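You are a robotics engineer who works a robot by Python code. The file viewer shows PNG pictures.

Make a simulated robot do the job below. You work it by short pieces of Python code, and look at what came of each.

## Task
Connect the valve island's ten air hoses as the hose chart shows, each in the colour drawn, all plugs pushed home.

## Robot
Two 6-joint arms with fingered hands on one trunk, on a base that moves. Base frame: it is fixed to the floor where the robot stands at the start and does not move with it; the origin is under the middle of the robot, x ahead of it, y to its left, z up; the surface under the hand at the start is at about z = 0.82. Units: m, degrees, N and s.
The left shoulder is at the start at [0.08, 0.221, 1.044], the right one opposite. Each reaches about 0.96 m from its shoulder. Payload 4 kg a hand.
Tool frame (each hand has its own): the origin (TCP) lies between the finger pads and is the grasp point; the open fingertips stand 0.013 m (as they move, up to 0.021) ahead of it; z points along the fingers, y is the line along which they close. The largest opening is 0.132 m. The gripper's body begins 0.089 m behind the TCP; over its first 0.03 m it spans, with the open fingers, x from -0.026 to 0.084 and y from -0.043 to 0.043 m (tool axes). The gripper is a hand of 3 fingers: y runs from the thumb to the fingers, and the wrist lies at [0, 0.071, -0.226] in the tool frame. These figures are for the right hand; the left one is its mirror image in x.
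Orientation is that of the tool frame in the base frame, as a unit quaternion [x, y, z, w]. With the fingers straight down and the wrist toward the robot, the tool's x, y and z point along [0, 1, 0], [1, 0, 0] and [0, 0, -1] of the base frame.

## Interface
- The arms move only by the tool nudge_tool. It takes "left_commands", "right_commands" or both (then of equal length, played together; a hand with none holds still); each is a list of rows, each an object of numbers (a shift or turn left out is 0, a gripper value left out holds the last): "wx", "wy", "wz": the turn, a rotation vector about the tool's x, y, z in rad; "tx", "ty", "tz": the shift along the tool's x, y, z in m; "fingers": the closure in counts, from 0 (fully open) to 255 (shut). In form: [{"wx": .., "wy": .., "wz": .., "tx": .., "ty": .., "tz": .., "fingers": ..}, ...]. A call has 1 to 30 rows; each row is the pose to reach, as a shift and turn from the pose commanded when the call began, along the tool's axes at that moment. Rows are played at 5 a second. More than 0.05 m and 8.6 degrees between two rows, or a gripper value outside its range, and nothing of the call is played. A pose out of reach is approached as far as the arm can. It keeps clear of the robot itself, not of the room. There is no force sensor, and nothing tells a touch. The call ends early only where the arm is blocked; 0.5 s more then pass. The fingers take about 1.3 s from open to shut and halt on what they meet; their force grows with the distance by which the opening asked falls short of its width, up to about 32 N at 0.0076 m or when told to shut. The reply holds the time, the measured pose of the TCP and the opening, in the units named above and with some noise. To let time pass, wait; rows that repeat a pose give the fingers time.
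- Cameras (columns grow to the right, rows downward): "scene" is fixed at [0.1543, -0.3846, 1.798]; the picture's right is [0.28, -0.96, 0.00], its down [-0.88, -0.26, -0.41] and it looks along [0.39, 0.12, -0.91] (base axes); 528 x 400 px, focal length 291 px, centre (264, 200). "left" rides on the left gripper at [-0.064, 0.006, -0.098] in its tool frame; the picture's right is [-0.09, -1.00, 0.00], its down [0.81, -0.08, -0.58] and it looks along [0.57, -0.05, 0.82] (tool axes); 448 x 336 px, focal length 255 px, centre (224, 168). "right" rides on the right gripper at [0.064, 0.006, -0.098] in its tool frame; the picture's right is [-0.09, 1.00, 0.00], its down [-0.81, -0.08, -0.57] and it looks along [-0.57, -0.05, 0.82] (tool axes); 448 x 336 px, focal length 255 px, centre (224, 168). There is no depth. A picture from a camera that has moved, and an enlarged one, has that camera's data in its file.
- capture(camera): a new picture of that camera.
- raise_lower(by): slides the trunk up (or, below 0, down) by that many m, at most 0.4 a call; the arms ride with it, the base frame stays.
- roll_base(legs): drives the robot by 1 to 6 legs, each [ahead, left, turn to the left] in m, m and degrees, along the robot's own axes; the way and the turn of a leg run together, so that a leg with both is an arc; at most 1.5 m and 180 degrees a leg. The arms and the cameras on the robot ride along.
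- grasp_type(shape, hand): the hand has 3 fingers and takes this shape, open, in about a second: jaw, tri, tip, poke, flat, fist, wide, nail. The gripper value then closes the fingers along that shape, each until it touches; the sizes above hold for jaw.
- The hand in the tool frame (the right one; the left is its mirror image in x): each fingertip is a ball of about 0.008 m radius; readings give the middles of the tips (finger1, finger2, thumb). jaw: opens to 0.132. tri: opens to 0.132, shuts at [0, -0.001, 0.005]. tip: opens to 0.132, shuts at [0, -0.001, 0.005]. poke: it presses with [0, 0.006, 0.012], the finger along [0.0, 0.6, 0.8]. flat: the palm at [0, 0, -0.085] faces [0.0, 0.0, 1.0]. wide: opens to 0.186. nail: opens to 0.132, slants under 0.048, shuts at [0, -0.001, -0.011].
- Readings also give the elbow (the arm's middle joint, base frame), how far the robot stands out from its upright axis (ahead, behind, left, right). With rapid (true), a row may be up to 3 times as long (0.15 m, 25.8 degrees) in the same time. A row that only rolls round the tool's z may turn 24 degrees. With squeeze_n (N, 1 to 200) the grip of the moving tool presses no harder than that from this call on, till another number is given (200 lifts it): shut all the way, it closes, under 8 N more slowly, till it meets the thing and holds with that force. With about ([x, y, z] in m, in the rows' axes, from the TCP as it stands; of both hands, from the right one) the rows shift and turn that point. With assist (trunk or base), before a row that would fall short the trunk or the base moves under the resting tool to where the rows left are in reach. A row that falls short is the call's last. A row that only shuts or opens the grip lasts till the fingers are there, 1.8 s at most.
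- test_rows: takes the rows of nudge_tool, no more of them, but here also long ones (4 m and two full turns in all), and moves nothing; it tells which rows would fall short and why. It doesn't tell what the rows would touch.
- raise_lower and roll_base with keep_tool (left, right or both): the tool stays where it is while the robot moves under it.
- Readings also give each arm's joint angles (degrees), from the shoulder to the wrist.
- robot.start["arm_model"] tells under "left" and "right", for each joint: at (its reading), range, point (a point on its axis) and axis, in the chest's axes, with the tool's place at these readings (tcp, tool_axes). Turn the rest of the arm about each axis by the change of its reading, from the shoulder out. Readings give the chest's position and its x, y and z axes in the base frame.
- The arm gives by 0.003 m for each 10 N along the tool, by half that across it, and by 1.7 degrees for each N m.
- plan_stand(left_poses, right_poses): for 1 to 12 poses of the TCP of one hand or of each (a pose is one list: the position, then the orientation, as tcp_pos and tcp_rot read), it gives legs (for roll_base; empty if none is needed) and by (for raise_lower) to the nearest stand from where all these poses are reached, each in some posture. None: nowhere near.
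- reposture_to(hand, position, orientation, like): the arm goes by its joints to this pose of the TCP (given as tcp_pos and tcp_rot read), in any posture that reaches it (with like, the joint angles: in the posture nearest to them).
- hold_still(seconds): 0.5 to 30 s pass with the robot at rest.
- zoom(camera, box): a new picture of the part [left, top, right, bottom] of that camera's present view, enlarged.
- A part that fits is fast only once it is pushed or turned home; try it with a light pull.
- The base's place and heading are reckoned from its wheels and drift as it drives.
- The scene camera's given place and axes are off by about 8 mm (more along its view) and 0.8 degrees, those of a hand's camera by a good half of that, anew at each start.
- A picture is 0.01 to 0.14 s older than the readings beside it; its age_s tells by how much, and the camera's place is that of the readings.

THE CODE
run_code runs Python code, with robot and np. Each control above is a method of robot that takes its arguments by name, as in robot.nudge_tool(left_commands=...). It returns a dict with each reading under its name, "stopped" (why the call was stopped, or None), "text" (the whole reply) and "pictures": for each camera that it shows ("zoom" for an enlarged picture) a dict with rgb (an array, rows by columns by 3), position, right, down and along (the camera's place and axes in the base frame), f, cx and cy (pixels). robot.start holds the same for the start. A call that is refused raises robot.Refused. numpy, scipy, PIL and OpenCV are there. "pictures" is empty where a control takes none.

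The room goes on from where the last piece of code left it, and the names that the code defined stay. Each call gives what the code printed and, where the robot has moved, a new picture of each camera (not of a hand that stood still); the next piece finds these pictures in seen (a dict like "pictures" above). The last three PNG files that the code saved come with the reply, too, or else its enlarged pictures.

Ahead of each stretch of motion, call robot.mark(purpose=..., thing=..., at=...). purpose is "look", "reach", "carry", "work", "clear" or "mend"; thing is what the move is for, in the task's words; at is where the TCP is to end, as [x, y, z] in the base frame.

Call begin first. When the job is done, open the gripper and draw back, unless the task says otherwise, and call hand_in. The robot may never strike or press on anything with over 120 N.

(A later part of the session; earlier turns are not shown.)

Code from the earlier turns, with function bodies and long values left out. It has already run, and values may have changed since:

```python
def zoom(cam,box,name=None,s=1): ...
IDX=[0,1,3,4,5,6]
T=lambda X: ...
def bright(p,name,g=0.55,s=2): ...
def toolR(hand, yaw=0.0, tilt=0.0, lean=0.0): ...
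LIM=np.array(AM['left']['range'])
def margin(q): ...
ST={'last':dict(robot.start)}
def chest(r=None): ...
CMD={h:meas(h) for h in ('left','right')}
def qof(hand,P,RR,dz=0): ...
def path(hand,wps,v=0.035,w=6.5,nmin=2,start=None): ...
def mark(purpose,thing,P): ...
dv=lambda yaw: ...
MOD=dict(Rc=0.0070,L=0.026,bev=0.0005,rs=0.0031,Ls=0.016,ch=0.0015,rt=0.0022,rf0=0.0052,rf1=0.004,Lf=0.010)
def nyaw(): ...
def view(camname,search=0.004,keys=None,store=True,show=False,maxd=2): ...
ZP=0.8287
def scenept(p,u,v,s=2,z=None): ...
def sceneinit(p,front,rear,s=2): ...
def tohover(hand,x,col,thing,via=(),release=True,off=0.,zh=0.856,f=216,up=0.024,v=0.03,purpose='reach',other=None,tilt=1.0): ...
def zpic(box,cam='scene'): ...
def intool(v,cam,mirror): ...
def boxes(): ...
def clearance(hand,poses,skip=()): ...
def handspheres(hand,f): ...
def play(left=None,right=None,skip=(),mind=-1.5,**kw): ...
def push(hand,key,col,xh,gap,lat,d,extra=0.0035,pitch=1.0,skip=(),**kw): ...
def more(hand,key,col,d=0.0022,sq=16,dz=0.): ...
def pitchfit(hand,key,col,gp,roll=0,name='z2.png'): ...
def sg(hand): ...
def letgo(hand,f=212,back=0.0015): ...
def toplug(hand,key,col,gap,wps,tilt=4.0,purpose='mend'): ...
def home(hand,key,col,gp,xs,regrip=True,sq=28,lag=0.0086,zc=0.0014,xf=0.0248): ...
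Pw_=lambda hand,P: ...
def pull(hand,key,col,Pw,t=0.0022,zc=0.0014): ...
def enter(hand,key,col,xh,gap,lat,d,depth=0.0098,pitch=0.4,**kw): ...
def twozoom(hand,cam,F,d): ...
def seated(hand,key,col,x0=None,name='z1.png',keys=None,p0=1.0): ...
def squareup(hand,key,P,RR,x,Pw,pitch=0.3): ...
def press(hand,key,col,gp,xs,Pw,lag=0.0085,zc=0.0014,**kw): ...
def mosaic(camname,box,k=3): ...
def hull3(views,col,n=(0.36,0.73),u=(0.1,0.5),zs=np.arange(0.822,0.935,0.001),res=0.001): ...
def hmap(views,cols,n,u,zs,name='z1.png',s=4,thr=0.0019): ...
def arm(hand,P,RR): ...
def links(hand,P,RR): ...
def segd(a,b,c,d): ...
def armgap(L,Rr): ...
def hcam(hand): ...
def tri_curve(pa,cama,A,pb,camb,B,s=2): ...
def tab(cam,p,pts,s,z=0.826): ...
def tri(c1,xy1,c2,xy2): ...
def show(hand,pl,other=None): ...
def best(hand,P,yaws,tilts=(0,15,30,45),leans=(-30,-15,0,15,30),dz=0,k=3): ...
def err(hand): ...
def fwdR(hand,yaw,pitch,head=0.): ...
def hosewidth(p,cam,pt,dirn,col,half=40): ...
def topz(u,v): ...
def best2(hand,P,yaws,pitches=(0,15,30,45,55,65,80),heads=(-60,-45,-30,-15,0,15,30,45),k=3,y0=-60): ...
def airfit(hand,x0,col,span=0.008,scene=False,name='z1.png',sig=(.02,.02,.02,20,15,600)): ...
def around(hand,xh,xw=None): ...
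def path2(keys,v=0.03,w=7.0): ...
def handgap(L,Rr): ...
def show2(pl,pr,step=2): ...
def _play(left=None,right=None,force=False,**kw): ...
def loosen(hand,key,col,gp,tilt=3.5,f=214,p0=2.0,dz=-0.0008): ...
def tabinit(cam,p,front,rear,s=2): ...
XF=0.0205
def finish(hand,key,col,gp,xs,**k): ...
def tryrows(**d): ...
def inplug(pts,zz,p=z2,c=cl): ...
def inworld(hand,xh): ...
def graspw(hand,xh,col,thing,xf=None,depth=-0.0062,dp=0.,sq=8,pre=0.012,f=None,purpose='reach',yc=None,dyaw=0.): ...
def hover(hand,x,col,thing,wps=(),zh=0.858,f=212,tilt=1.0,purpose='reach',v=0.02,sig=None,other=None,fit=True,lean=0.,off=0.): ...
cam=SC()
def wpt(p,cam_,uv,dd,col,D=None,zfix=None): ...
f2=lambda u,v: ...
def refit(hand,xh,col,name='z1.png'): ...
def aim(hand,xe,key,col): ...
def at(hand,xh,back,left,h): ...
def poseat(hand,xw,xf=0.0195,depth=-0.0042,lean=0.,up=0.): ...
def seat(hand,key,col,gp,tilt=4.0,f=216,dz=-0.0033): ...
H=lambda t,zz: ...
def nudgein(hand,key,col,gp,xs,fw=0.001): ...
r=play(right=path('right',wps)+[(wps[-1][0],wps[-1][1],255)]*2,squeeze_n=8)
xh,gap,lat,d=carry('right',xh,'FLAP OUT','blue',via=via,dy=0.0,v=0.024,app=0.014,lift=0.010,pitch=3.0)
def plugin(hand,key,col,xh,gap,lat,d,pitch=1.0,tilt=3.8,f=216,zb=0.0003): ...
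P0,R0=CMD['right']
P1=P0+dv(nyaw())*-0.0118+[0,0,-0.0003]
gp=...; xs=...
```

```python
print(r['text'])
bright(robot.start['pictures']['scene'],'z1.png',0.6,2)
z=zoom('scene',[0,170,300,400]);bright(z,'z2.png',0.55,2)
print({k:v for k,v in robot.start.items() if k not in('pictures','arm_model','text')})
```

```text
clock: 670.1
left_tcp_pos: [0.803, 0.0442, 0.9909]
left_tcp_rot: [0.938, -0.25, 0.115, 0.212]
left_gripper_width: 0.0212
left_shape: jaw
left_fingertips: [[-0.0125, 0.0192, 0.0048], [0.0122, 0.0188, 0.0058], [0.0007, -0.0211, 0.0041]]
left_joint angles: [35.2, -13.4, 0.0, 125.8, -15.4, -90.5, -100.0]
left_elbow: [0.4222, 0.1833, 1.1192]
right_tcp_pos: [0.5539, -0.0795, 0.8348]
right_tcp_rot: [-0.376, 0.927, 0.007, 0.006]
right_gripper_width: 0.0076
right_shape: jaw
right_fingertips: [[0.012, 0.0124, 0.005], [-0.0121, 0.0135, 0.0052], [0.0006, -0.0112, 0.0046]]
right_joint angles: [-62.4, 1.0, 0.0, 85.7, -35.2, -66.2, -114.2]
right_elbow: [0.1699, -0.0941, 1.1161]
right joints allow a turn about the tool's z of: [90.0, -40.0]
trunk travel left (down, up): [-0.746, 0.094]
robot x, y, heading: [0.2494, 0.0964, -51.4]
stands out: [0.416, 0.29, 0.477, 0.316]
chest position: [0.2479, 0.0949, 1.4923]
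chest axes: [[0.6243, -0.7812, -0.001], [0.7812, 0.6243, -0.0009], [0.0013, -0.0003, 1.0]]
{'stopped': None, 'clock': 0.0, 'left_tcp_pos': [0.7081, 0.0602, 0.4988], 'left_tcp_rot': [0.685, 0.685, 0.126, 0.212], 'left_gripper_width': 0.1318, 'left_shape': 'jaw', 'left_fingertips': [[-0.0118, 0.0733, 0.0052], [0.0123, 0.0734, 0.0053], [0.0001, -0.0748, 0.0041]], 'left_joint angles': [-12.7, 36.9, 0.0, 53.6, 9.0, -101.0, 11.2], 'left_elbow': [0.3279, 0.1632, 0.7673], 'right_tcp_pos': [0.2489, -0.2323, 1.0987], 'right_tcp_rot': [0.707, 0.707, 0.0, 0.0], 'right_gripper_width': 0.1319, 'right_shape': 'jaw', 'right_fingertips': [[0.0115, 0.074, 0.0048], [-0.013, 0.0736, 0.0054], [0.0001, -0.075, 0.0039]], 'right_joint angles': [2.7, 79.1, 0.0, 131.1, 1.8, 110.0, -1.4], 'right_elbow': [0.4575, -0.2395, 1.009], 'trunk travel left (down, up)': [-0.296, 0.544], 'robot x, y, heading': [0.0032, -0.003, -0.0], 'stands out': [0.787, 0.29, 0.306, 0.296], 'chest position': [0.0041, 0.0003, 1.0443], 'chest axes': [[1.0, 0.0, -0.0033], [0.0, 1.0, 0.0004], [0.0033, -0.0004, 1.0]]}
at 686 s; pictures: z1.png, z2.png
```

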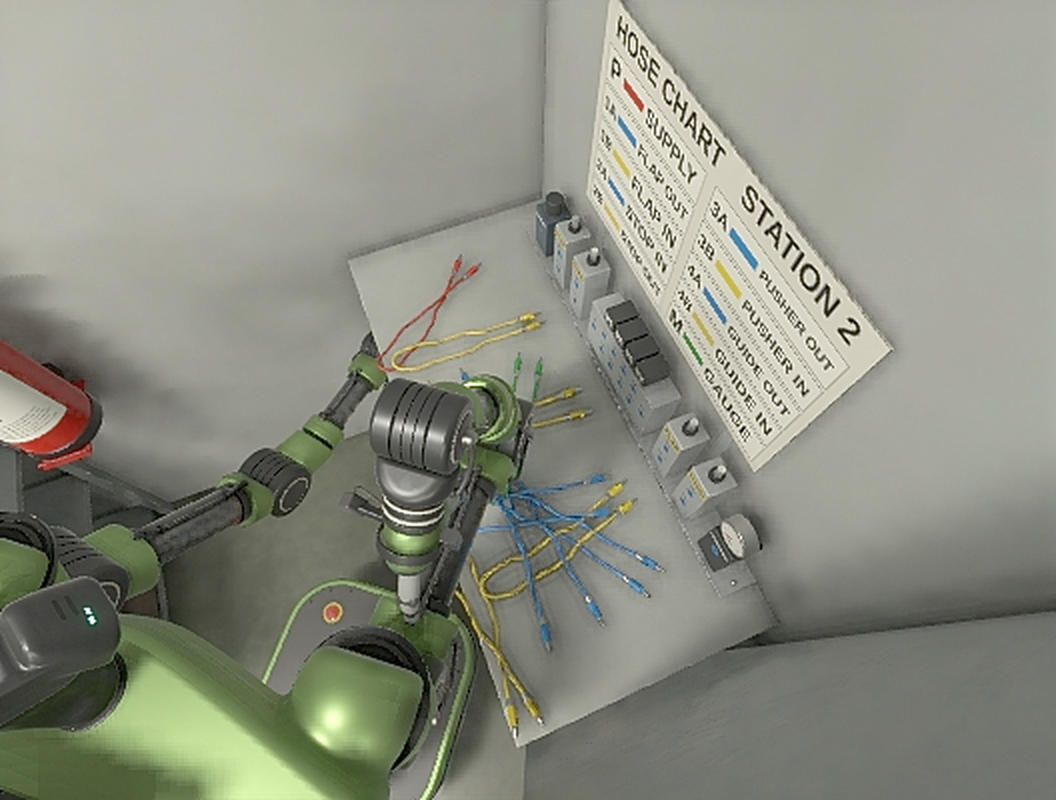

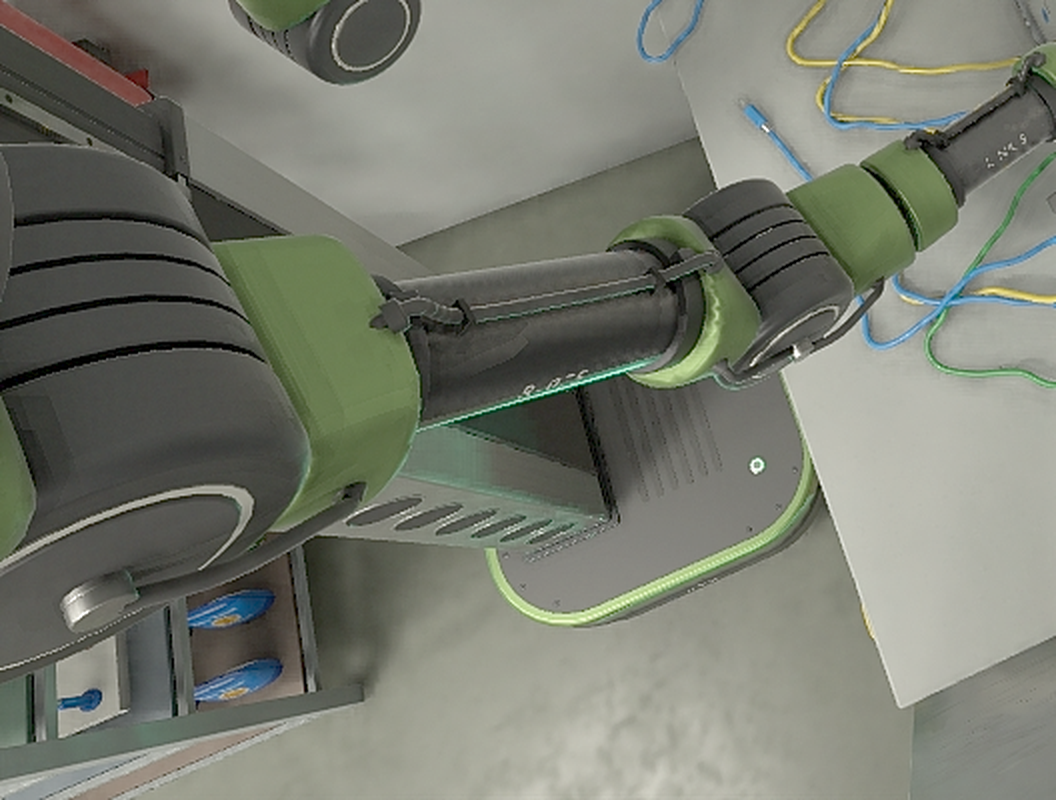

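```python
ps=robot.start['pictures']['scene']
print('shelf foot');tab(cam,z,[(363,690),(363,702),(318,690),(305,535)],2,0.0)
print('shelf (start pic)');tab(cam,ps,[(172,620),(155,572)],2,0.0)
print('left wall foot');tab(cam,z,[(400,243),(690,138)],2,0.0)
print('right wall foot/edge');tab(cam,z,[(913,715),(912,795)],2,0.0);tab(cam,z,[(913,715),(912,795)],2,0.8)
print('Y4');tab(cam,z,[(866,610),(874,638)],2,0.003)
for zz_ in (0.15,0.2,0.25,0.3): print('base',zz_);tab(cam,z,[(490,560),(560,622),(700,570),(795,515),(808,440)],2,zz_)
print(T(np.array([0.2494,0.0964,0])))
```

```text
shelf foot
(363, 690) [-0.461  0.086  0.   ]
(363, 702) [-0.464  0.07  -0.   ]
(318, 690) [-0.526  0.113  0.   ]
(305, 535) [-0.51   0.347  0.   ]
shelf (start pic)
(172, 620) [-0.508  0.426  0.   ]
(155, 572) [-0.535  0.585  0.   ]
left wall foot
(400, 243) [-0.273  0.786  0.   ]
(690, 138) [0.285 0.779 0.   ]
right wall foot/edge
(913, 715) [ 0.308 -0.278  0.   ]
(912, 795) [ 0.267 -0.371  0.   ]
(913, 715) [ 0.344 -0.206  0.8  ]
(912, 795) [ 0.321 -0.258  0.8  ]
Y4
(866, 610) [ 0.295 -0.116  0.003]
(874, 638) [ 0.292 -0.157  0.003]
base 0.15
(490, 560) [-0.187  0.165  0.15 ]
(560, 622) [-0.112  0.044  0.15 ]
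(700, 570) [0.096 0.03  0.15 ]
(795, 515) [0.252 0.046 0.15 ]
(808, 440) [0.308 0.14  0.15 ]
base 0.2
(490, 560) [-0.17   0.157  0.2  ]
(560, 622) [-0.097  0.039  0.2  ]
(700, 570) [0.105 0.025 0.2  ]
(795, 515) [0.256 0.041 0.2  ]
(808, 440) [0.31  0.132 0.2  ]
base 0.25
(490, 560) [-0.152  0.148  0.25 ]
(560, 622) [-0.082  0.034  0.25 ]
(700, 570) [0.114 0.021 0.25 ]
(795, 515) [0.26  0.036 0.25 ]
(808, 440) [0.313 0.124 0.25 ]
base 0.3
(490, 560) [-0.135  0.139  0.3  ]
(560, 622) [-0.067  0.029  0.3  ]
(700, 570) [0.123 0.016 0.3  ]
(795, 515) [0.264 0.031 0.3  ]
(808, 440) [0.315 0.116 0.3  ]
[0.082  0.2545 0.    ]
at 686 s; pictures: none, as the robot has not moved
```

```python
print(LIM[IDX].tolist())
def info(hand,P,RR,dz=0):
    q=qof(hand,np.array(P),RR,dz)
    if q is None: return None
    L=np.array(links(hand,np.array(P)-[0,0,dz],RR))+[0,0,dz]
    return round(margin(q)),q[IDX].round().tolist(),'elbow',L[1].round(2).tolist(),'wrist',L[2].round(2).tolist()
for P in ([0.42,0.63,0.88],[0.33,0.62,0.87],[0.25,0.61,0.86],[0.2,0.61,0.82]):
    for y,t,l in ((0,0,0),(-30,0,0),(-60,0,0),(-90,0,0),(0,0,-15),(-45,0,-15)):
        print(P,y,t,l,info('left',P,toolR('left',y,t,l)))
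for P,dz in (([0.42,-0.11,0.87],0),([0.29,-0.14,0.86],0),([0.25,-0.15,0.72],0),([0.29,-0.15,0.02],-0.62),([0.29,-0.15,0.02],-0.70)):
    for y in (-90,-45,0,45,90):
        print(P,y,info('right',P,toolR('right',y,0,0),dz))
```

```text
[[-107.0, 107.0], [-66.0, 124.0], [2.0, 147.0], [-164.0, 164.0], [-115.0, 115.0], [-172.0, 172.0]]
[0.42, 0.63, 0.88] 0 0 0 (34, [19.0, -17.0, 110.0, -38.0, -81.0, -107.0], 'elbow', [0.09, 0.45, 1.12], 'wrist', [0.42, 0.56, 1.11])
[0.42, 0.63, 0.88] -30 0 0 (33, [24.0, -22.0, 114.0, -26.0, -61.0, -137.0], 'elbow', [0.07, 0.43, 1.13], 'wrist', [0.38, 0.57, 1.11])
[0.42, 0.63, 0.88] -60 0 0 (-5, [32.0, -23.0, 115.0, 2.0, -52.0, 177.0], 'elbow', [0.07, 0.41, 1.13], 'wrist', [0.36, 0.59, 1.11])
[0.42, 0.63, 0.88] -90 0 0 (34, [41.0, -21.0, 113.0, 28.0, -63.0, 133.0], 'elbow', [0.09, 0.41, 1.13], 'wrist', [0.35, 0.63, 1.11])
[0.42, 0.63, 0.88] 0 0 -15 (32, [30.0, -13.0, 109.0, -22.0, -83.0, -120.0], 'elbow', [0.12, 0.45, 1.12], 'wrist', [0.42, 0.62, 1.12])
[0.42, 0.63, 0.88] -45 0 -15 (7, [31.0, -14.0, 110.0, -6.0, -71.0, -165.0], 'elbow', [0.12, 0.45, 1.12], 'wrist', [0.41, 0.62, 1.12])
[0.33, 0.62, 0.87] 0 0 0 (29, [25.0, -30.0, 118.0, -38.0, -72.0, -108.0], 'elbow', [0.02, 0.41, 1.15], 'wrist', [0.33, 0.55, 1.1])
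[0.33, 0.62, 0.87] -30 0 0 (27, [34.0, -35.0, 120.0, -22.0, -50.0, -144.0], 'elbow', [0.01, 0.37, 1.16], 'wrist', [0.29, 0.56, 1.1])
[0.33, 0.62, 0.87] -60 0 0 (15, [47.0, -35.0, 120.0, 15.0, -47.0, 157.0], 'elbow', [0.04, 0.34, 1.16], 'wrist', [0.27, 0.58, 1.1])
[0.33, 0.62, 0.87] -90 0 0 (29, [57.0, -32.0, 118.0, 36.0, -67.0, 114.0], 'elbow', [0.07, 0.34, 1.15], 'wrist', [0.26, 0.62, 1.1])
[0.33, 0.62, 0.87] 0 0 -15 (31, [40.0, -26.0, 116.0, -20.0, -75.0, -127.0], 'elbow', [0.07, 0.39, 1.14], 'wrist', [0.33, 0.61, 1.11])
[0.33, 0.62, 0.87] -45 0 -15 (-4, [42.0, -26.0, 117.0, -2.0, -66.0, -176.0], 'elbow', [0.07, 0.39, 1.14], 'wrist', [0.32, 0.61, 1.11])
[0.25, 0.61, 0.86] 0 0 0 (24, [38.0, -42.0, 121.0, -37.0, -58.0, -113.0], 'elbow', [-0.01, 0.34, 1.19], 'wrist', [0.25, 0.54, 1.09])
[0.25, 0.61, 0.86] -30 0 0 (-2, [57.0, -44.0, 121.0, -4.0, -37.0, -174.0], 'elbow', [0.03, 0.28, 1.2], 'wrist', [0.21, 0.55, 1.09])
[0.25, 0.61, 0.86] -60 0 0 (24, [77.0, -42.0, 121.0, 35.0, -54.0, 119.0], 'elbow', [0.11, 0.26, 1.19], 'wrist', [0.19, 0.57, 1.09])
[0.25, 0.61, 0.86] -90 0 0 (23, [84.0, -37.0, 119.0, 40.0, -80.0, 90.0], 'elbow', [0.14, 0.28, 1.17], 'wrist', [0.18, 0.61, 1.09])
[0.25, 0.61, 0.86] 0 0 -15 (27, [56.0, -35.0, 120.0, -15.0, -65.0, -142.0], 'elbow', [0.06, 0.32, 1.16], 'wrist', [0.25, 0.6, 1.1])
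[0.25, 0.61, 0.86] -45 0 -15 (8, [59.0, -35.0, 120.0, 7.0, -61.0, 164.0], 'elbow', [0.07, 0.31, 1.16], 'wrist', [0.24, 0.6, 1.1])
[0.2, 0.61, 0.82] 0 0 0 (22, [62.0, -44.0, 114.0, -30.0, -38.0, -133.0], 'elbow', [0.05, 0.27, 1.2], 'wrist', [0.2, 0.54, 1.05])
[0.2, 0.61, 0.82] -30 0 0 (17, [90.0, -44.0, 114.0, 31.0, -38.0, 132.0], 'elbow', [0.16, 0.24, 1.2], 'wrist', [0.16, 0.55, 1.05])
[0.2, 0.61, 0.82] -60 0 0 (3, [104.0, -40.0, 113.0, 42.0, -67.0, 91.0], 'elbow', [0.21, 0.27, 1.18], 'wrist', [0.14, 0.57, 1.05])
[0.2, 0.61, 0.82] -90 0 0 (2, [105.0, -35.0, 111.0, 39.0, -88.0, 70.0], 'elbow', [0.21, 0.3, 1.16], 'wrist', [0.13, 0.61, 1.05])
[0.2, 0.61, 0.82] 0 0 -15 (11, [75.0, -37.0, 114.0, -8.0, -53.0, -161.0], 'elbow', [0.11, 0.29, 1.17], 'wrist', [0.2, 0.6, 1.06])
[0.2, 0.61, 0.82] -45 0 -15 (29, [78.0, -36.0, 114.0, 16.0, -57.0, 141.0], 'elbow', [0.12, 0.29, 1.17], 'wrist', [0.19, 0.6, 1.06])
[0.42, -0.11, 0.87] -90 (-14, [23.0, -3.0, 96.0, -19.0, -129.0, -30.0], 'elbow', [0.18, 0.03, 1.12], 'wrist', [0.49, -0.11, 1.1])
[0.42, -0.11, 0.87] -45 (5, [16.0, -9.0, 102.0, -37.0, -110.0, -69.0], 'elbow', [0.14, 0.04, 1.12], 'wrist', [0.47, -0.06, 1.1])
[0.42, -0.11, 0.87] 0 (34, [15.0, -17.0, 109.0, -39.0, -81.0, -103.0], 'elbow', [0.09, 0.05, 1.12], 'wrist', [0.42, -0.04, 1.1])
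[0.42, -0.11, 0.87] 45 (19, [23.0, -23.0, 113.0, -17.0, -53.0, -153.0], 'elbow', [0.06, 0.08, 1.13], 'wrist', [0.37, -0.06, 1.1])
[0.42, -0.11, 0.87] 90 (35, [37.0, -22.0, 112.0, 27.0, -59.0, 136.0], 'elbow', [0.08, 0.1, 1.13], 'wrist', [0.35, -0.11, 1.1])
[0.29, -0.14, 0.86] -90 (-4, [40.0, -18.0, 108.0, -29.0, -119.0, -48.0], 'elbow', [0.1, 0.08, 1.12], 'wrist', [0.36, -0.14, 1.09])
[0.29, -0.14, 0.86] -45 (20, [34.0, -25.0, 113.0, -39.0, -95.0, -80.0], 'elbow', [0.06, 0.1, 1.14], 'wrist', [0.34, -0.09, 1.09])
[0.29, -0.14, 0.86] 0 (30, [38.0, -33.0, 117.0, -35.0, -62.0, -117.0], 'elbow', [0.02, 0.14, 1.16], 'wrist', [0.29, -0.07, 1.09])
[0.29, -0.14, 0.86] 45 (9, [57.0, -36.0, 118.0, 11.0, -44.0, 163.0], 'elbow', [0.06, 0.19, 1.17], 'wrist', [0.24, -0.09, 1.09])
[0.29, -0.14, 0.86] 90 (31, [71.0, -30.0, 116.0, 39.0, -75.0, 102.0], 'elbow', [0.11, 0.18, 1.15], 'wrist', [0.22, -0.14, 1.09])
[0.25, -0.15, 0.72] -90 (21, [48.0, -14.0, 80.0, -29.0, -94.0, -43.0], 'elbow', [0.12, 0.07, 1.12], 'wrist', [0.32, -0.15, 0.95])
[0.25, -0.15, 0.72] -45 (44, [43.0, -21.0, 85.0, -43.0, -71.0, -71.0], 'elbow', [0.09, 0.1, 1.13], 'wrist', [0.3, -0.1, 0.95])
[0.25, -0.15, 0.72] 0 (38, [51.0, -28.0, 89.0, -43.0, -36.0, -111.0], 'elbow', [0.07, 0.14, 1.14], 'wrist', [0.25, -0.08, 0.95])
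[0.25, -0.15, 0.72] 45 (34, [73.0, -28.0, 89.0, 38.0, -30.0, 123.0], 'elbow', [0.12, 0.17, 1.14], 'wrist', [0.2, -0.1, 0.95])
[0.25, -0.15, 0.72] 90 (23, [84.0, -22.0, 86.0, 44.0, -67.0, 76.0], 'elbow', [0.15, 0.14, 1.13], 'wrist', [0.18, -0.15, 0.95])
[0.29, -0.15, 0.02] -90 (33, [42.0, -0.0, 49.0, -26.0, -82.0, -31.0], 'elbow', [0.19, 0.01, 0.5], 'wrist', [0.36, -0.15, 0.25])
[0.29, -0.15, 0.02] -45 (50, [36.0, -8.0, 57.0, -45.0, -65.0, -56.0], 'elbow', [0.15, 0.04, 0.5], 'wrist', [0.34, -0.1, 0.25])
[0.29, -0.15, 0.02] 0 (51, [40.0, -15.0, 63.0, -59.0, -35.0, -84.0], 'elbow', [0.12, 0.07, 0.5], 'wrist', [0.29, -0.08, 0.25])
[0.29, -0.15, 0.02] 45 (48, [59.0, -17.0, 65.0, 47.0, -12.0, 123.0], 'elbow', [0.12, 0.09, 0.5], 'wrist', [0.24, -0.1, 0.25])
[0.29, -0.15, 0.02] 90 (35, [72.0, -12.0, 61.0, 54.0, -49.0, 71.0], 'elbow', [0.15, 0.07, 0.5], 'wrist', [0.22, -0.15, 0.25])
[0.29, -0.15, 0.02] -90 (18, [42.0, -10.0, 76.0, -26.0, -97.0, -38.0], 'elbow', [0.14, 0.05, 0.42], 'wrist', [0.36, -0.15, 0.25])
[0.29, -0.15, 0.02] -45 (38, [36.0, -17.0, 82.0, -41.0, -77.0, -67.0], 'elbow', [0.1, 0.07, 0.42], 'wrist', [0.34, -0.1, 0.25])
[0.29, -0.15, 0.02] 0 (42, [40.0, -24.0, 87.0, -45.0, -44.0, -103.0], 'elbow', [0.07, 0.11, 0.44], 'wrist', [0.29, -0.08, 0.25])
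[0.29, -0.15, 0.02] 45 (23, [59.0, -26.0, 88.0, 22.0, -24.0, 149.0], 'elbow', [0.09, 0.14, 0.44], 'wrist', [0.24, -0.1, 0.25])
[0.29, -0.15, 0.02] 90 (35, [72.0, -21.0, 85.0, 45.0, -59.0, 85.0], 'elbow', [0.13, 0.13, 0.43], 'wrist', [0.22, -0.15, 0.25])
at 686 s; pictures: none, as the robot has not moved
```

```python
import inspect
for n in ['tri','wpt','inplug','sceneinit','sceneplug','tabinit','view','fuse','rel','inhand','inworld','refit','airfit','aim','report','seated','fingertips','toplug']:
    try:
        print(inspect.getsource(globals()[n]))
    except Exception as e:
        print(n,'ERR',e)
p=robot.capture(camera='scene')['pictures']['scene']
bright(p,'sc.png',0.7,2)
print(ST['last'].keys())
```

```text
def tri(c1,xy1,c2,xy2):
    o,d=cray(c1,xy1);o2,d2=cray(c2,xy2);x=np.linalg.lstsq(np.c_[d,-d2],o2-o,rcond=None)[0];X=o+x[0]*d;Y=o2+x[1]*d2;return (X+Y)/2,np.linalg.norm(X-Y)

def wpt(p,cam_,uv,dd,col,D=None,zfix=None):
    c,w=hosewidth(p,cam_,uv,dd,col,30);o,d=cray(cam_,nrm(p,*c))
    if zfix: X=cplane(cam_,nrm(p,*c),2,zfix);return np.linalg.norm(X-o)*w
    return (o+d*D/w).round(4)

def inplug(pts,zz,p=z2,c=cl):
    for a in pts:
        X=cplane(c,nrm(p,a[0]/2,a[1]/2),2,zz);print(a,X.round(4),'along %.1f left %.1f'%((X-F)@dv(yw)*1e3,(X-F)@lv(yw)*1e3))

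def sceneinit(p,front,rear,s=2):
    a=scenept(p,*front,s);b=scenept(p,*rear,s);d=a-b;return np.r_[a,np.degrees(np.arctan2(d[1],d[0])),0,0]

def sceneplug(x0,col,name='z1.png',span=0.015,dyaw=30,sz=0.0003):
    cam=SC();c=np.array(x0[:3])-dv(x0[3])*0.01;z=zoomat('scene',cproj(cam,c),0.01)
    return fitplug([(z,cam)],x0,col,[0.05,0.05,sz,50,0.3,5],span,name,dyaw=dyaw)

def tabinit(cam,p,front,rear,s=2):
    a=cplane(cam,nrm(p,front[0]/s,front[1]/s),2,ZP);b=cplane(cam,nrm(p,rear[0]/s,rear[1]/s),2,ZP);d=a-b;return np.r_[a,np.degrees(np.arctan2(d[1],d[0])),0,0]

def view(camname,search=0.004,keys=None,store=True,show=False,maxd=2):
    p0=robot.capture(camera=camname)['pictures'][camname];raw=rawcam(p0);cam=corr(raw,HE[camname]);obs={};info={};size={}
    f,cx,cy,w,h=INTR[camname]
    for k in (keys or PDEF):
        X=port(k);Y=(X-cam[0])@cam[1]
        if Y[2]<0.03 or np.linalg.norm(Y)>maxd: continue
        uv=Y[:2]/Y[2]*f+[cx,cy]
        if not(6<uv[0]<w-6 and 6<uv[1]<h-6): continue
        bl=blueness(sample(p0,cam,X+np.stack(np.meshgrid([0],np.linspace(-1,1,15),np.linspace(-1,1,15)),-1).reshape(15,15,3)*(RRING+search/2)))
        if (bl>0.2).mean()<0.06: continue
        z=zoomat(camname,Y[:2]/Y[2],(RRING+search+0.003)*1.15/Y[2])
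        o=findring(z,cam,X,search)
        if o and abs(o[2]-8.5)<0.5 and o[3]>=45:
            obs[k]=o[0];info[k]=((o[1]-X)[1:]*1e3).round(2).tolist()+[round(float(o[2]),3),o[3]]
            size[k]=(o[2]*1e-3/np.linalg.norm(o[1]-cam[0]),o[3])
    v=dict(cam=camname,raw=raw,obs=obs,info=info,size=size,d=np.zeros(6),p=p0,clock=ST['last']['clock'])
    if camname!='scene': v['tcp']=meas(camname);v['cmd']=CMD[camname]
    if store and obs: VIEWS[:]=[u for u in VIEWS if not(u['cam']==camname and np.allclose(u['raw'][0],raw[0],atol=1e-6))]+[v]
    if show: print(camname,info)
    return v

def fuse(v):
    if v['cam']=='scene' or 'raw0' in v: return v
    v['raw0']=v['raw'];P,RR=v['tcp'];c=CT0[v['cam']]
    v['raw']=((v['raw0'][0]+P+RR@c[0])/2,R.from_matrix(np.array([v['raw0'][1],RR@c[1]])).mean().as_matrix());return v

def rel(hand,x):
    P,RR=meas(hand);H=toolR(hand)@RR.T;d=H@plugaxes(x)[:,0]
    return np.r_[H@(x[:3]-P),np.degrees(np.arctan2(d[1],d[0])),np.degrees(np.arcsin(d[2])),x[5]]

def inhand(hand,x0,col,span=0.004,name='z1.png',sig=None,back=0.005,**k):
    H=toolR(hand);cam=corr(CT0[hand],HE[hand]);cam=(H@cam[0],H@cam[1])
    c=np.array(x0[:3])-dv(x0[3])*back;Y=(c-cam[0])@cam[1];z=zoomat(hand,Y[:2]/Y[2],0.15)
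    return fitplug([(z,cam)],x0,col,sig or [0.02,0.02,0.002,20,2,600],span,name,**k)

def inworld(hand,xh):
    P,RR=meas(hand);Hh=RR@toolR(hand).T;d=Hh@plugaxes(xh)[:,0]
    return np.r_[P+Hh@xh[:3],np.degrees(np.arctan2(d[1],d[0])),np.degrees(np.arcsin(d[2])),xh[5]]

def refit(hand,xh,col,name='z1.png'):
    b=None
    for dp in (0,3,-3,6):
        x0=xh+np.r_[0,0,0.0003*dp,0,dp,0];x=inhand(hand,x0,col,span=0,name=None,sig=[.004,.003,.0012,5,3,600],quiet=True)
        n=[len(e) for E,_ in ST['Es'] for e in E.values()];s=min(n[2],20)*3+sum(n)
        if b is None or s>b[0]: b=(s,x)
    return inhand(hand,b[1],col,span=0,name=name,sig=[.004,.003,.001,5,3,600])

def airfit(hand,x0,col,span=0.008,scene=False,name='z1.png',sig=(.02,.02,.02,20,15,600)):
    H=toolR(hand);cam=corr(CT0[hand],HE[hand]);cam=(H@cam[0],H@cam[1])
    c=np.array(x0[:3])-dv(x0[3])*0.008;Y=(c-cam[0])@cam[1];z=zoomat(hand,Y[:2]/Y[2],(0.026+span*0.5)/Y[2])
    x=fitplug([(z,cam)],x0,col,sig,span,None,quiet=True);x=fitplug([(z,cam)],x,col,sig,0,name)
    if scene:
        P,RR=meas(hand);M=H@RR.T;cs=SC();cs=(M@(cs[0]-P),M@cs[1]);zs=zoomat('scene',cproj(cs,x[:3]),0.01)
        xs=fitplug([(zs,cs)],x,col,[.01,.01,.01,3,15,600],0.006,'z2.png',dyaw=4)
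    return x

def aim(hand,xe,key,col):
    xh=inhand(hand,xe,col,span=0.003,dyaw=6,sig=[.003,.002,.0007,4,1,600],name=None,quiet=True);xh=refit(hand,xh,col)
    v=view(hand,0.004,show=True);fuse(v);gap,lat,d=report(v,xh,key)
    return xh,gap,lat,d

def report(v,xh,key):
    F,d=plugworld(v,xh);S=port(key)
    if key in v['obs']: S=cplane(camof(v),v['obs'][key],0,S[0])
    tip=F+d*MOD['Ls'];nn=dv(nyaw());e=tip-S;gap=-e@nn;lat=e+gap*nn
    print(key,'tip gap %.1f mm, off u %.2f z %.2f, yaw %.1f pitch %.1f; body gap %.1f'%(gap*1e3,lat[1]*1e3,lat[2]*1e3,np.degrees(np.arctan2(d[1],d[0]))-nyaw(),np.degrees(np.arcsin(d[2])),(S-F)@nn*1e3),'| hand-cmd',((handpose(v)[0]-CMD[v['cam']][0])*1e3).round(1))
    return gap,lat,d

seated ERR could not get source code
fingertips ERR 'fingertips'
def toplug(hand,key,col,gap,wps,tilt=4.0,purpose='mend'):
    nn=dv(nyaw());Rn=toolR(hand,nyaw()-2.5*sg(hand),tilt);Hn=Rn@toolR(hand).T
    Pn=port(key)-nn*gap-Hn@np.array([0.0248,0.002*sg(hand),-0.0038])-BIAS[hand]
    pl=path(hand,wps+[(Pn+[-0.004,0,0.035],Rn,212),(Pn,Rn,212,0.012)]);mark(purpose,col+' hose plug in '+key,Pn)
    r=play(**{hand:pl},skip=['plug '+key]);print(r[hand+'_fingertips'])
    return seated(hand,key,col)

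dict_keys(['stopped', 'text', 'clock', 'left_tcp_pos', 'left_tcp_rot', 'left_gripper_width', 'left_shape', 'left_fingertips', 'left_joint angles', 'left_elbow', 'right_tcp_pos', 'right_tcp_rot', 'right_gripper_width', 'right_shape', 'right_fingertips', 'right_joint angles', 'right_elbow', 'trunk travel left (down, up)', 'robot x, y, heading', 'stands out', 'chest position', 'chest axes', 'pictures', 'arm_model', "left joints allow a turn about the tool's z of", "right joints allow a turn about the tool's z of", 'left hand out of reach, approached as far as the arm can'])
at 686 s; pictures: sc.png
```

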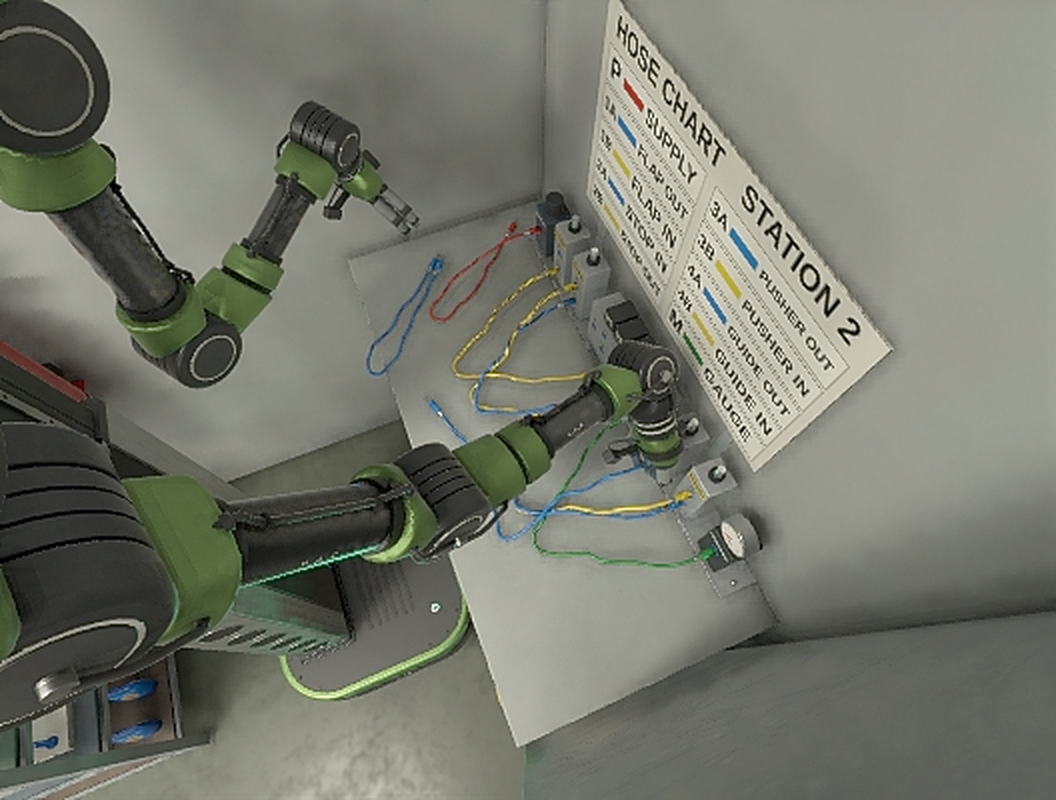

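```python
L=ST['last']
for k in ['stands out','trunk travel left (down, up)','robot x, y, heading','left_elbow','right_elbow','left_joint angles','right_joint angles']: print(k,L[k])
print(chest())
print(np.array(links('left',*CMD['left'])).round(3))
s=handspheres('left',212);C=s[:,:3]@CMD['left'][1].T+CMD['left'][0];print((C+s[:,3:4]).max(0),(C-s[:,3:4]).min(0))
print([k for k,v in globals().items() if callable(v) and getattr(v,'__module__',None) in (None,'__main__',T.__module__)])
print(MOD, XF, ZP)
for k,b in boxes().items(): print(k,np.round(b,3).tolist())
for dz in (-0.62,-0.66,-0.70):
  for P in ([0.30,-0.15,0.01],[0.35,0.10,0.01]):
    for y in (0,45,90):
        print(dz,P,y,info('right',np.array(P)+[0.18,0,0],toolR('right',y),dz))
```

```text
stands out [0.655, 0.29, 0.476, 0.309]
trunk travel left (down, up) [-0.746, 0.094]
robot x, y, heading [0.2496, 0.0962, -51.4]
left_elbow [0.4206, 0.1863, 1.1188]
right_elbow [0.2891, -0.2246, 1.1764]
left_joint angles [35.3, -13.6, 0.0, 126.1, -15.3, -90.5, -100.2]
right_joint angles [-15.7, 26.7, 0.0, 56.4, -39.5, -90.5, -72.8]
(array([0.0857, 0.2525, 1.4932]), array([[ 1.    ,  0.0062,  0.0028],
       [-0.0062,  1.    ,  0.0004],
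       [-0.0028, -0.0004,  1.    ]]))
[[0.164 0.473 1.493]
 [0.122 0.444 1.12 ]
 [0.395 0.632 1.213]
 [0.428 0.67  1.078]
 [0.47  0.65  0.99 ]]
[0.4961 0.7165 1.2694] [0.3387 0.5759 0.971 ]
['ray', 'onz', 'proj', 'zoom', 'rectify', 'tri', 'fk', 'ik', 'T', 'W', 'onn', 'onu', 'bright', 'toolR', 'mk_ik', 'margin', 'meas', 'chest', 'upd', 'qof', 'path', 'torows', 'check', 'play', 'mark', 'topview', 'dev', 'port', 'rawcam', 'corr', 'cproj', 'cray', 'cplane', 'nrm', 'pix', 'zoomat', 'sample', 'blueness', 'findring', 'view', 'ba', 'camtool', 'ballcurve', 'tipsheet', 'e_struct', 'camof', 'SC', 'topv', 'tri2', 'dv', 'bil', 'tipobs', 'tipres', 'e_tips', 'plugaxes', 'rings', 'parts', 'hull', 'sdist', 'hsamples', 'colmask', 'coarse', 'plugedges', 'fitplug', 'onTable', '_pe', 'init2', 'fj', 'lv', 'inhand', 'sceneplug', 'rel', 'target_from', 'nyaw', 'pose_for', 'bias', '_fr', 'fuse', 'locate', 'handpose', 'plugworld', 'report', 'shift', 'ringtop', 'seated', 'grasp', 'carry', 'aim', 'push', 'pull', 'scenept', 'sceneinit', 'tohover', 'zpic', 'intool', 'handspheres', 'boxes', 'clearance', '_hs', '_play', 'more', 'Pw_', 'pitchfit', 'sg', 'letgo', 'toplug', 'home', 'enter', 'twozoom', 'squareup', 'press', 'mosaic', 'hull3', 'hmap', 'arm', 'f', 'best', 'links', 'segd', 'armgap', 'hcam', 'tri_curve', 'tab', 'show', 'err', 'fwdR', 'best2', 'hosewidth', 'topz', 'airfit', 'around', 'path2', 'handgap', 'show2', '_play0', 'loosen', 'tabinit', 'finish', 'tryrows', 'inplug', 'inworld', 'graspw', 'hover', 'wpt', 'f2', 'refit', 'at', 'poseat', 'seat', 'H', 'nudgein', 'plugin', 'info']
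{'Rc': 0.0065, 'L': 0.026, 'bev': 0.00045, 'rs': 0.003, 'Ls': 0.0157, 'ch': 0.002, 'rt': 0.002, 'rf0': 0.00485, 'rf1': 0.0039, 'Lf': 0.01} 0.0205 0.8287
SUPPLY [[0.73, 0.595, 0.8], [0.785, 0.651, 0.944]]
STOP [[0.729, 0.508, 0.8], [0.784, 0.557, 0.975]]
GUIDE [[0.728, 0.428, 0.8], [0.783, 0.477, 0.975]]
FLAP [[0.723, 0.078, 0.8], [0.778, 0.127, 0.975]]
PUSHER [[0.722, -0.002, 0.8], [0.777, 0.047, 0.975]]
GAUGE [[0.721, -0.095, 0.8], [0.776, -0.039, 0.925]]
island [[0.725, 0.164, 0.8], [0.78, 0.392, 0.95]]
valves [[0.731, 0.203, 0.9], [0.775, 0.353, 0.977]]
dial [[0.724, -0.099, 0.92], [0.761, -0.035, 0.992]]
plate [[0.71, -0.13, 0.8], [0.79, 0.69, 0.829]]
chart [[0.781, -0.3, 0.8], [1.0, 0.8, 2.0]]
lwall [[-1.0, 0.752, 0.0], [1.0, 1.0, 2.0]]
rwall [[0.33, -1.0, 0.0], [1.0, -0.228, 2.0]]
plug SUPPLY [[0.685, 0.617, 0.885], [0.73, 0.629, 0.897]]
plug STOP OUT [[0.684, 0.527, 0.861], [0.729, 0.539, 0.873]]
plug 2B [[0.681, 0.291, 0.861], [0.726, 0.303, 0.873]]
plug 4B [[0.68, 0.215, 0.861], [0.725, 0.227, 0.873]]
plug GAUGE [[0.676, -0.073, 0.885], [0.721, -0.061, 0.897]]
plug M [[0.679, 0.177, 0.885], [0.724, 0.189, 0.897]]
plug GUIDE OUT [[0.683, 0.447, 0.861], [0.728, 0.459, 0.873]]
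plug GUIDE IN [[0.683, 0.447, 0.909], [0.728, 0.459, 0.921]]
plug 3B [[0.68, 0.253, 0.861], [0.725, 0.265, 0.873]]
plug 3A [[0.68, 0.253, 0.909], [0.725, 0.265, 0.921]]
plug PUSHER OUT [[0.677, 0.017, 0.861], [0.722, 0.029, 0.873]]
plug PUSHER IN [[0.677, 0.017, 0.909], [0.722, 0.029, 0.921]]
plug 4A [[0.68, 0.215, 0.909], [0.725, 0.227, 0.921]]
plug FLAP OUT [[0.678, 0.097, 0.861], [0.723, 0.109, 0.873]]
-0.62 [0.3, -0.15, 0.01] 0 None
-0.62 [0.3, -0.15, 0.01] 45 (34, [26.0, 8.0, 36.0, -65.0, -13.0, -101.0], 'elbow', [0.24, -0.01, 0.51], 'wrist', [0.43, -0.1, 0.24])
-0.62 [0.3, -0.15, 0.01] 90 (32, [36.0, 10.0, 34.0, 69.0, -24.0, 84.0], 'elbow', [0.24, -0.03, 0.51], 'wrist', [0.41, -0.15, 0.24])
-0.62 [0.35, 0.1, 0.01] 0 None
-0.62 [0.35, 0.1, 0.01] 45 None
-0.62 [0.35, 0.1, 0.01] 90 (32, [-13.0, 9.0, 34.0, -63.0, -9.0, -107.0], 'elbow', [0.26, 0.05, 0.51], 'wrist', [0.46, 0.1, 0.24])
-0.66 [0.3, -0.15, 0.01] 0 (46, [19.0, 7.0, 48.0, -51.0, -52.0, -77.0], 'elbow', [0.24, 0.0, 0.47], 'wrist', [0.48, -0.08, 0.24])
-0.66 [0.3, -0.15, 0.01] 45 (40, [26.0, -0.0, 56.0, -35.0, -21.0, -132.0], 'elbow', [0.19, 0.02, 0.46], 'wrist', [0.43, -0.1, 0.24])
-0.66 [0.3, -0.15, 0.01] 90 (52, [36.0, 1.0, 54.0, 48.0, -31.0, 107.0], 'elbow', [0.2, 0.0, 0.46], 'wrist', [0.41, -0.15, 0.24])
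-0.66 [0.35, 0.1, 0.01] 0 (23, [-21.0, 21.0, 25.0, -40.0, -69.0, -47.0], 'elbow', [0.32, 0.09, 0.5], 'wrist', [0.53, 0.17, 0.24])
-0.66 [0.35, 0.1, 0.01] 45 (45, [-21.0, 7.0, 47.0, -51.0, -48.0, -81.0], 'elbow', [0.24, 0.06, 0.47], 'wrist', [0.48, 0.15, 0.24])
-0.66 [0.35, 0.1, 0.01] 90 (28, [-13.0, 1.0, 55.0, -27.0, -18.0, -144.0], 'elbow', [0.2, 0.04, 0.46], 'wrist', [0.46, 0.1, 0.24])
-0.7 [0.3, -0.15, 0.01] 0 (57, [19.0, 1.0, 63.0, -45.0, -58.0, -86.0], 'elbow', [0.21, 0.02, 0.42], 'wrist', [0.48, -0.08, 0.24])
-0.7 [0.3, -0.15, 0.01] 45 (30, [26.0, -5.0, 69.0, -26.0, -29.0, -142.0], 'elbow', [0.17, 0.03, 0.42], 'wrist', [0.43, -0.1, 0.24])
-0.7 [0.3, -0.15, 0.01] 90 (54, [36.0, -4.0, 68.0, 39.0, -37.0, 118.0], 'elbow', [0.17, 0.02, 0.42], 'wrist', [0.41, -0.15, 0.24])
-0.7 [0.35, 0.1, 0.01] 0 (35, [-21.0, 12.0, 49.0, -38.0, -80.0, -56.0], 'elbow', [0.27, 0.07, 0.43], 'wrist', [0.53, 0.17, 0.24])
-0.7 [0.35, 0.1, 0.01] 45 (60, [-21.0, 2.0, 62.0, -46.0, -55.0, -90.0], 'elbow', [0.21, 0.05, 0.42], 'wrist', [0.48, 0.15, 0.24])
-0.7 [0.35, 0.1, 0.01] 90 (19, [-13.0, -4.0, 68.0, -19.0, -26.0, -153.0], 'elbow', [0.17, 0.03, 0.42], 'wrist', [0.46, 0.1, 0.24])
at 686 s; pictures: none, as the robot has not moved
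```

```python
print(LIM,IDX)
for y in range(-120,200,20):
    print(y,info('right',np.array([0.30+0.19,-0.16,0.006]),toolR('right',y),-0.68))
print()
for y in range(-120,200,20):
    print(y,info('right',np.array([0.38,0.12,0.84]),toolR('right',y),-0.05),info('right',np.array([0.50,-0.1,1.15]),toolR('right',y),-0.05))
```

```text
[[-107.  107.]
 [ -66.  124.]
 [   0.    0.]
 [   2.  147.]
 [-164.  164.]
 [-115.  115.]
 [-172.  172.]] [0, 1, 3, 4, 5, 6]
-120 None
-100 None
-80 None
-60 (21, [21.0, 25.0, 23.0, -31.0, -77.0, -37.0], 'elbow', [0.34, -0.04, 0.49], 'wrist', [0.55, -0.12, 0.23])
-40 (34, [20.0, 17.0, 36.0, -39.0, -73.0, -52.0], 'elbow', [0.3, -0.02, 0.47], 'wrist', [0.54, -0.11, 0.23])
-20 (43, [19.0, 11.0, 45.0, -45.0, -65.0, -66.0], 'elbow', [0.27, -0.01, 0.45], 'wrist', [0.51, -0.09, 0.23])
0 (49, [20.0, 7.0, 51.0, -49.0, -54.0, -82.0], 'elbow', [0.24, 0.0, 0.45], 'wrist', [0.49, -0.09, 0.23])
20 (54, [22.0, 3.0, 56.0, -48.0, -40.0, -100.0], 'elbow', [0.21, 0.01, 0.44], 'wrist', [0.47, -0.09, 0.23])
40 (44, [25.0, 0.0, 59.0, -36.0, -26.0, -128.0], 'elbow', [0.2, 0.01, 0.44], 'wrist', [0.44, -0.11, 0.23])
60 (-7, [30.0, -1.0, 60.0, 0.0, -19.0, 179.0], 'elbow', [0.19, 0.01, 0.44], 'wrist', [0.43, -0.12, 0.23])
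80 (45, [34.0, 0.0, 59.0, 37.0, -27.0, 127.0], 'elbow', [0.19, 0.01, 0.44], 'wrist', [0.42, -0.15, 0.23])
100 (54, [38.0, 3.0, 56.0, 48.0, -40.0, 99.0], 'elbow', [0.21, -0.0, 0.44], 'wrist', [0.42, -0.17, 0.23])
120 (49, [40.0, 7.0, 51.0, 49.0, -54.0, 81.0], 'elbow', [0.22, -0.02, 0.45], 'wrist', [0.43, -0.2, 0.23])
140 (42, [41.0, 12.0, 44.0, 45.0, -65.0, 66.0], 'elbow', [0.25, -0.04, 0.45], 'wrist', [0.44, -0.21, 0.23])
160 (34, [40.0, 17.0, 36.0, 39.0, -74.0, 51.0], 'elbow', [0.27, -0.06, 0.47], 'wrist', [0.47, -0.23, 0.23])
180 (20, [38.0, 25.0, 22.0, 31.0, -77.0, 36.0], 'elbow', [0.31, -0.09, 0.49], 'wrist', [0.49, -0.23, 0.23])

-120 (-9, [-11.0, -15.0, 110.0, 30.0, -124.0, 51.0], 'elbow', [0.1, 0.02, 1.07], 'wrist', [0.44, 0.08, 1.07]) (-59, [22.0, 26.0, 117.0, 124.0, -174.0, 129.0], 'elbow', [0.34, -0.05, 1.12], 'wrist', [0.56, -0.14, 1.38])
-100 (-16, [-15.0, -13.0, 108.0, 21.0, -131.0, 34.0], 'elbow', [0.12, 0.02, 1.07], 'wrist', [0.45, 0.11, 1.07]) (-58, [19.0, 26.0, 117.0, -117.0, -173.0, -124.0], 'elbow', [0.35, -0.03, 1.12], 'wrist', [0.57, -0.11, 1.38])
-80 (-20, [-20.0, -12.0, 107.0, 9.0, -135.0, 13.0], 'elbow', [0.12, 0.02, 1.07], 'wrist', [0.45, 0.13, 1.07]) (-48, [16.0, 25.0, 119.0, -94.0, -163.0, -114.0], 'elbow', [0.35, -0.02, 1.12], 'wrist', [0.57, -0.09, 1.38])
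-60 (-21, [-24.0, -12.0, 107.0, -6.0, -136.0, -9.0], 'elbow', [0.13, 0.02, 1.07], 'wrist', [0.44, 0.16, 1.07]) (-39, [13.0, 24.0, 122.0, -83.0, -154.0, -119.0], 'elbow', [0.34, -0.01, 1.12], 'wrist', [0.56, -0.06, 1.38])
-40 (-17, [-29.0, -12.0, 108.0, -19.0, -132.0, -30.0], 'elbow', [0.12, 0.01, 1.07], 'wrist', [0.43, 0.17, 1.07]) (-29, [11.0, 22.0, 125.0, -74.0, -144.0, -125.0], 'elbow', [0.33, -0.0, 1.11], 'wrist', [0.55, -0.05, 1.38])
-20 (-11, [-33.0, -14.0, 110.0, -29.0, -126.0, -48.0], 'elbow', [0.11, 0.0, 1.07], 'wrist', [0.4, 0.19, 1.07]) (-20, [10.0, 19.0, 130.0, -64.0, -135.0, -133.0], 'elbow', [0.32, 0.0, 1.1], 'wrist', [0.52, -0.03, 1.38])
0 (-1, [-36.0, -17.0, 112.0, -35.0, -116.0, -64.0], 'elbow', [0.1, -0.01, 1.07], 'wrist', [0.38, 0.19, 1.07]) (-13, [10.0, 17.0, 134.0, -53.0, -128.0, -143.0], 'elbow', [0.3, 0.01, 1.1], 'wrist', [0.5, -0.03, 1.38])
20 (10, [-39.0, -20.0, 114.0, -39.0, -105.0, -78.0], 'elbow', [0.09, -0.03, 1.08], 'wrist', [0.36, 0.19, 1.07]) (-7, [11.0, 14.0, 138.0, -40.0, -122.0, -152.0], 'elbow', [0.29, 0.01, 1.09], 'wrist', [0.48, -0.03, 1.38])
40 (23, [-40.0, -24.0, 117.0, -40.0, -92.0, -92.0], 'elbow', [0.07, -0.04, 1.09], 'wrist', [0.33, 0.17, 1.07]) (-2, [14.0, 12.0, 141.0, -25.0, -117.0, -163.0], 'elbow', [0.28, 0.0, 1.09], 'wrist', [0.45, -0.05, 1.38])
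60 (28, [-39.0, -28.0, 119.0, -38.0, -77.0, -108.0], 'elbow', [0.05, -0.06, 1.09], 'wrist', [0.32, 0.16, 1.07]) (-3, [19.0, 11.0, 143.0, -8.0, -115.0, -175.0], 'elbow', [0.27, -0.01, 1.08], 'wrist', [0.44, -0.06, 1.38])
80 (26, [-34.0, -31.0, 121.0, -30.0, -63.0, -128.0], 'elbow', [0.03, -0.06, 1.1], 'wrist', [0.31, 0.13, 1.07]) (-1, [24.0, 12.0, 143.0, 10.0, -115.0, 173.0], 'elbow', [0.26, -0.01, 1.08], 'wrist', [0.43, -0.09, 1.38])
100 (14, [-27.0, -33.0, 122.0, -14.0, -51.0, -158.0], 'elbow', [0.01, -0.05, 1.11], 'wrist', [0.31, 0.11, 1.07]) (-2, [28.0, 13.0, 141.0, 27.0, -117.0, 162.0], 'elbow', [0.27, -0.02, 1.09], 'wrist', [0.43, -0.11, 1.38])
120 (7, [-19.0, -33.0, 122.0, 10.0, -50.0, 165.0], 'elbow', [-0.0, -0.02, 1.11], 'wrist', [0.32, 0.08, 1.07]) (-7, [31.0, 15.0, 138.0, 42.0, -122.0, 151.0], 'elbow', [0.27, -0.04, 1.09], 'wrist', [0.44, -0.14, 1.38])
140 (25, [-12.0, -32.0, 122.0, 28.0, -60.0, 134.0], 'elbow', [-0.0, -0.0, 1.1], 'wrist', [0.33, 0.07, 1.07]) (-14, [32.0, 17.0, 134.0, 55.0, -129.0, 141.0], 'elbow', [0.28, -0.05, 1.1], 'wrist', [0.45, -0.15, 1.38])
160 (27, [-7.0, -29.0, 120.0, 37.0, -74.0, 112.0], 'elbow', [0.02, 0.01, 1.1], 'wrist', [0.36, 0.05, 1.07]) (-21, [32.0, 20.0, 129.0, 66.0, -136.0, 132.0], 'elbow', [0.3, -0.05, 1.1], 'wrist', [0.48, -0.17, 1.38])
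180 (26, [-5.0, -25.0, 118.0, 40.0, -89.0, 95.0], 'elbow', [0.04, 0.02, 1.09], 'wrist', [0.38, 0.05, 1.07]) (-30, [30.0, 22.0, 125.0, 75.0, -145.0, 124.0], 'elbow', [0.31, -0.06, 1.11], 'wrist', [0.5, -0.17, 1.38])
at 686 s; pictures: none, as the robot has not moved
```

```python
P0,R0=CMD['right']
Rr=toolR('right',20,6)
wps=[(P0+[-0.0045,0,0.024],R0,212,0.012),(np.array([0.66,0.09,0.94]),toolR('right',3,10),212,0.03),(np.array([0.46,-0.11,0.91]),Rr,200,0.04)]
pr=path('right',wps)
show('right',pr[::2]+[pr[-1]])
pl=path('left',[(np.array([0.45,0.65,0.99]),CMD['left'][1],212)],nmin=len(pr))
show('left',pl[-1:])
print(tryrows(left=pl,right=pr))
```

```text
[0.698 0.103 0.874] [-16.  27.  56. -40. -91. -73.] 24 {'FLAP': 5.3, 'plug FLAP OUT': -0.5}
[0.694 0.103 0.894] [-16.  25.  62. -40. -94. -76.] 21 {'FLAP': 9.5, 'plug FLAP OUT': 11.3}
[0.664 0.092 0.939] [-16.  16.  84. -41. -98. -81.] 17 {}
[0.625 0.067 0.94 ] [-14.   8.  94. -41. -97. -87.] 18 {}
[0.58  0.026 0.937] [ -9.  -0. 103. -40. -93. -95.] 22 {}
[ 0.527 -0.031  0.929] [  -0.   -9.  111.  -37.  -84. -105.] 31 {}
[ 0.473 -0.094  0.914] [  14.  -16.  115.  -31.  -73. -119.] 32 {}
[ 0.46 -0.11  0.91] [  18.  -18.  116.  -29.  -69. -123.] 31 {}
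[0.45 0.65 0.99] [  37.  -16.  128.  -15.  -90. -102.] 19 {}
every row is in reach
left fingertips at the last pose, as now bent (base frame): [[0.769, 0.048, 0.989], [0.789, 0.038, 0.997], [0.799, 0.074, 0.98]]
right fingertips at the last pose, as now bent (base frame): [[0.198, -0.41, 0.905], [0.219, -0.421, 0.906], [0.197, -0.435, 0.907]]
at 686 s; pictures: scene
```

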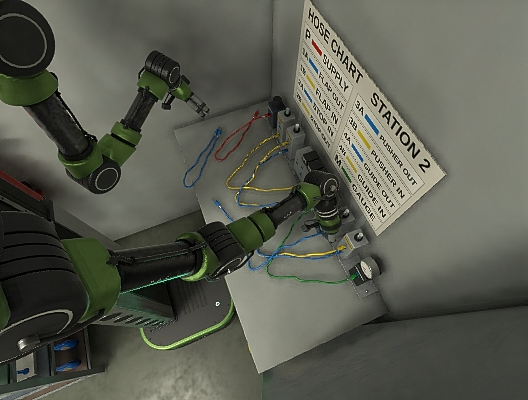

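```python
wps=letgo('right')
wps=wps+[(np.array([0.66,0.09,0.94]),toolR('right',3,10),212,0.03),(np.array([0.46,-0.11,0.91]),Rr,200,0.04)]
pr=path('right',wps)
mark('clear','plug pushed home',pr[-1][0])
r=play(right=pr,skip=['plug FLAP OUT'])
p=robot.capture(camera='scene')['pictures']['scene'];bright(p,'sc.png',0.7,2)
VB=view('scene',0.004,show=True,store=False)
```

```text
right near: {'FLAP': 3.8, 'island': 13.6, 'plug FLAP OUT': 3.8}
right at [0.6976 0.1043 0.8713] err mm [-1.7  0.9  0.3] deg [0.02 0.16 0.07] open 0.0249
right near: {'FLAP': 4.0, 'island': 13.8}
right at [ 0.4571 -0.11    0.9109] err mm [-2.9 -0.   0.9] deg [ 0.21 -0.07 -0.24] open 0.0277
scene {'GUIDE OUT': [-0.1, -0.13, 8.272, 64], 'FLAP OUT': [0.02, -0.55, 8.436, 64], '3A': [-0.28, -0.53, 8.469, 55], '4A': [-0.37, -0.48, 8.482, 47]}
at 691 s; pictures: scene, right, sc.png
```

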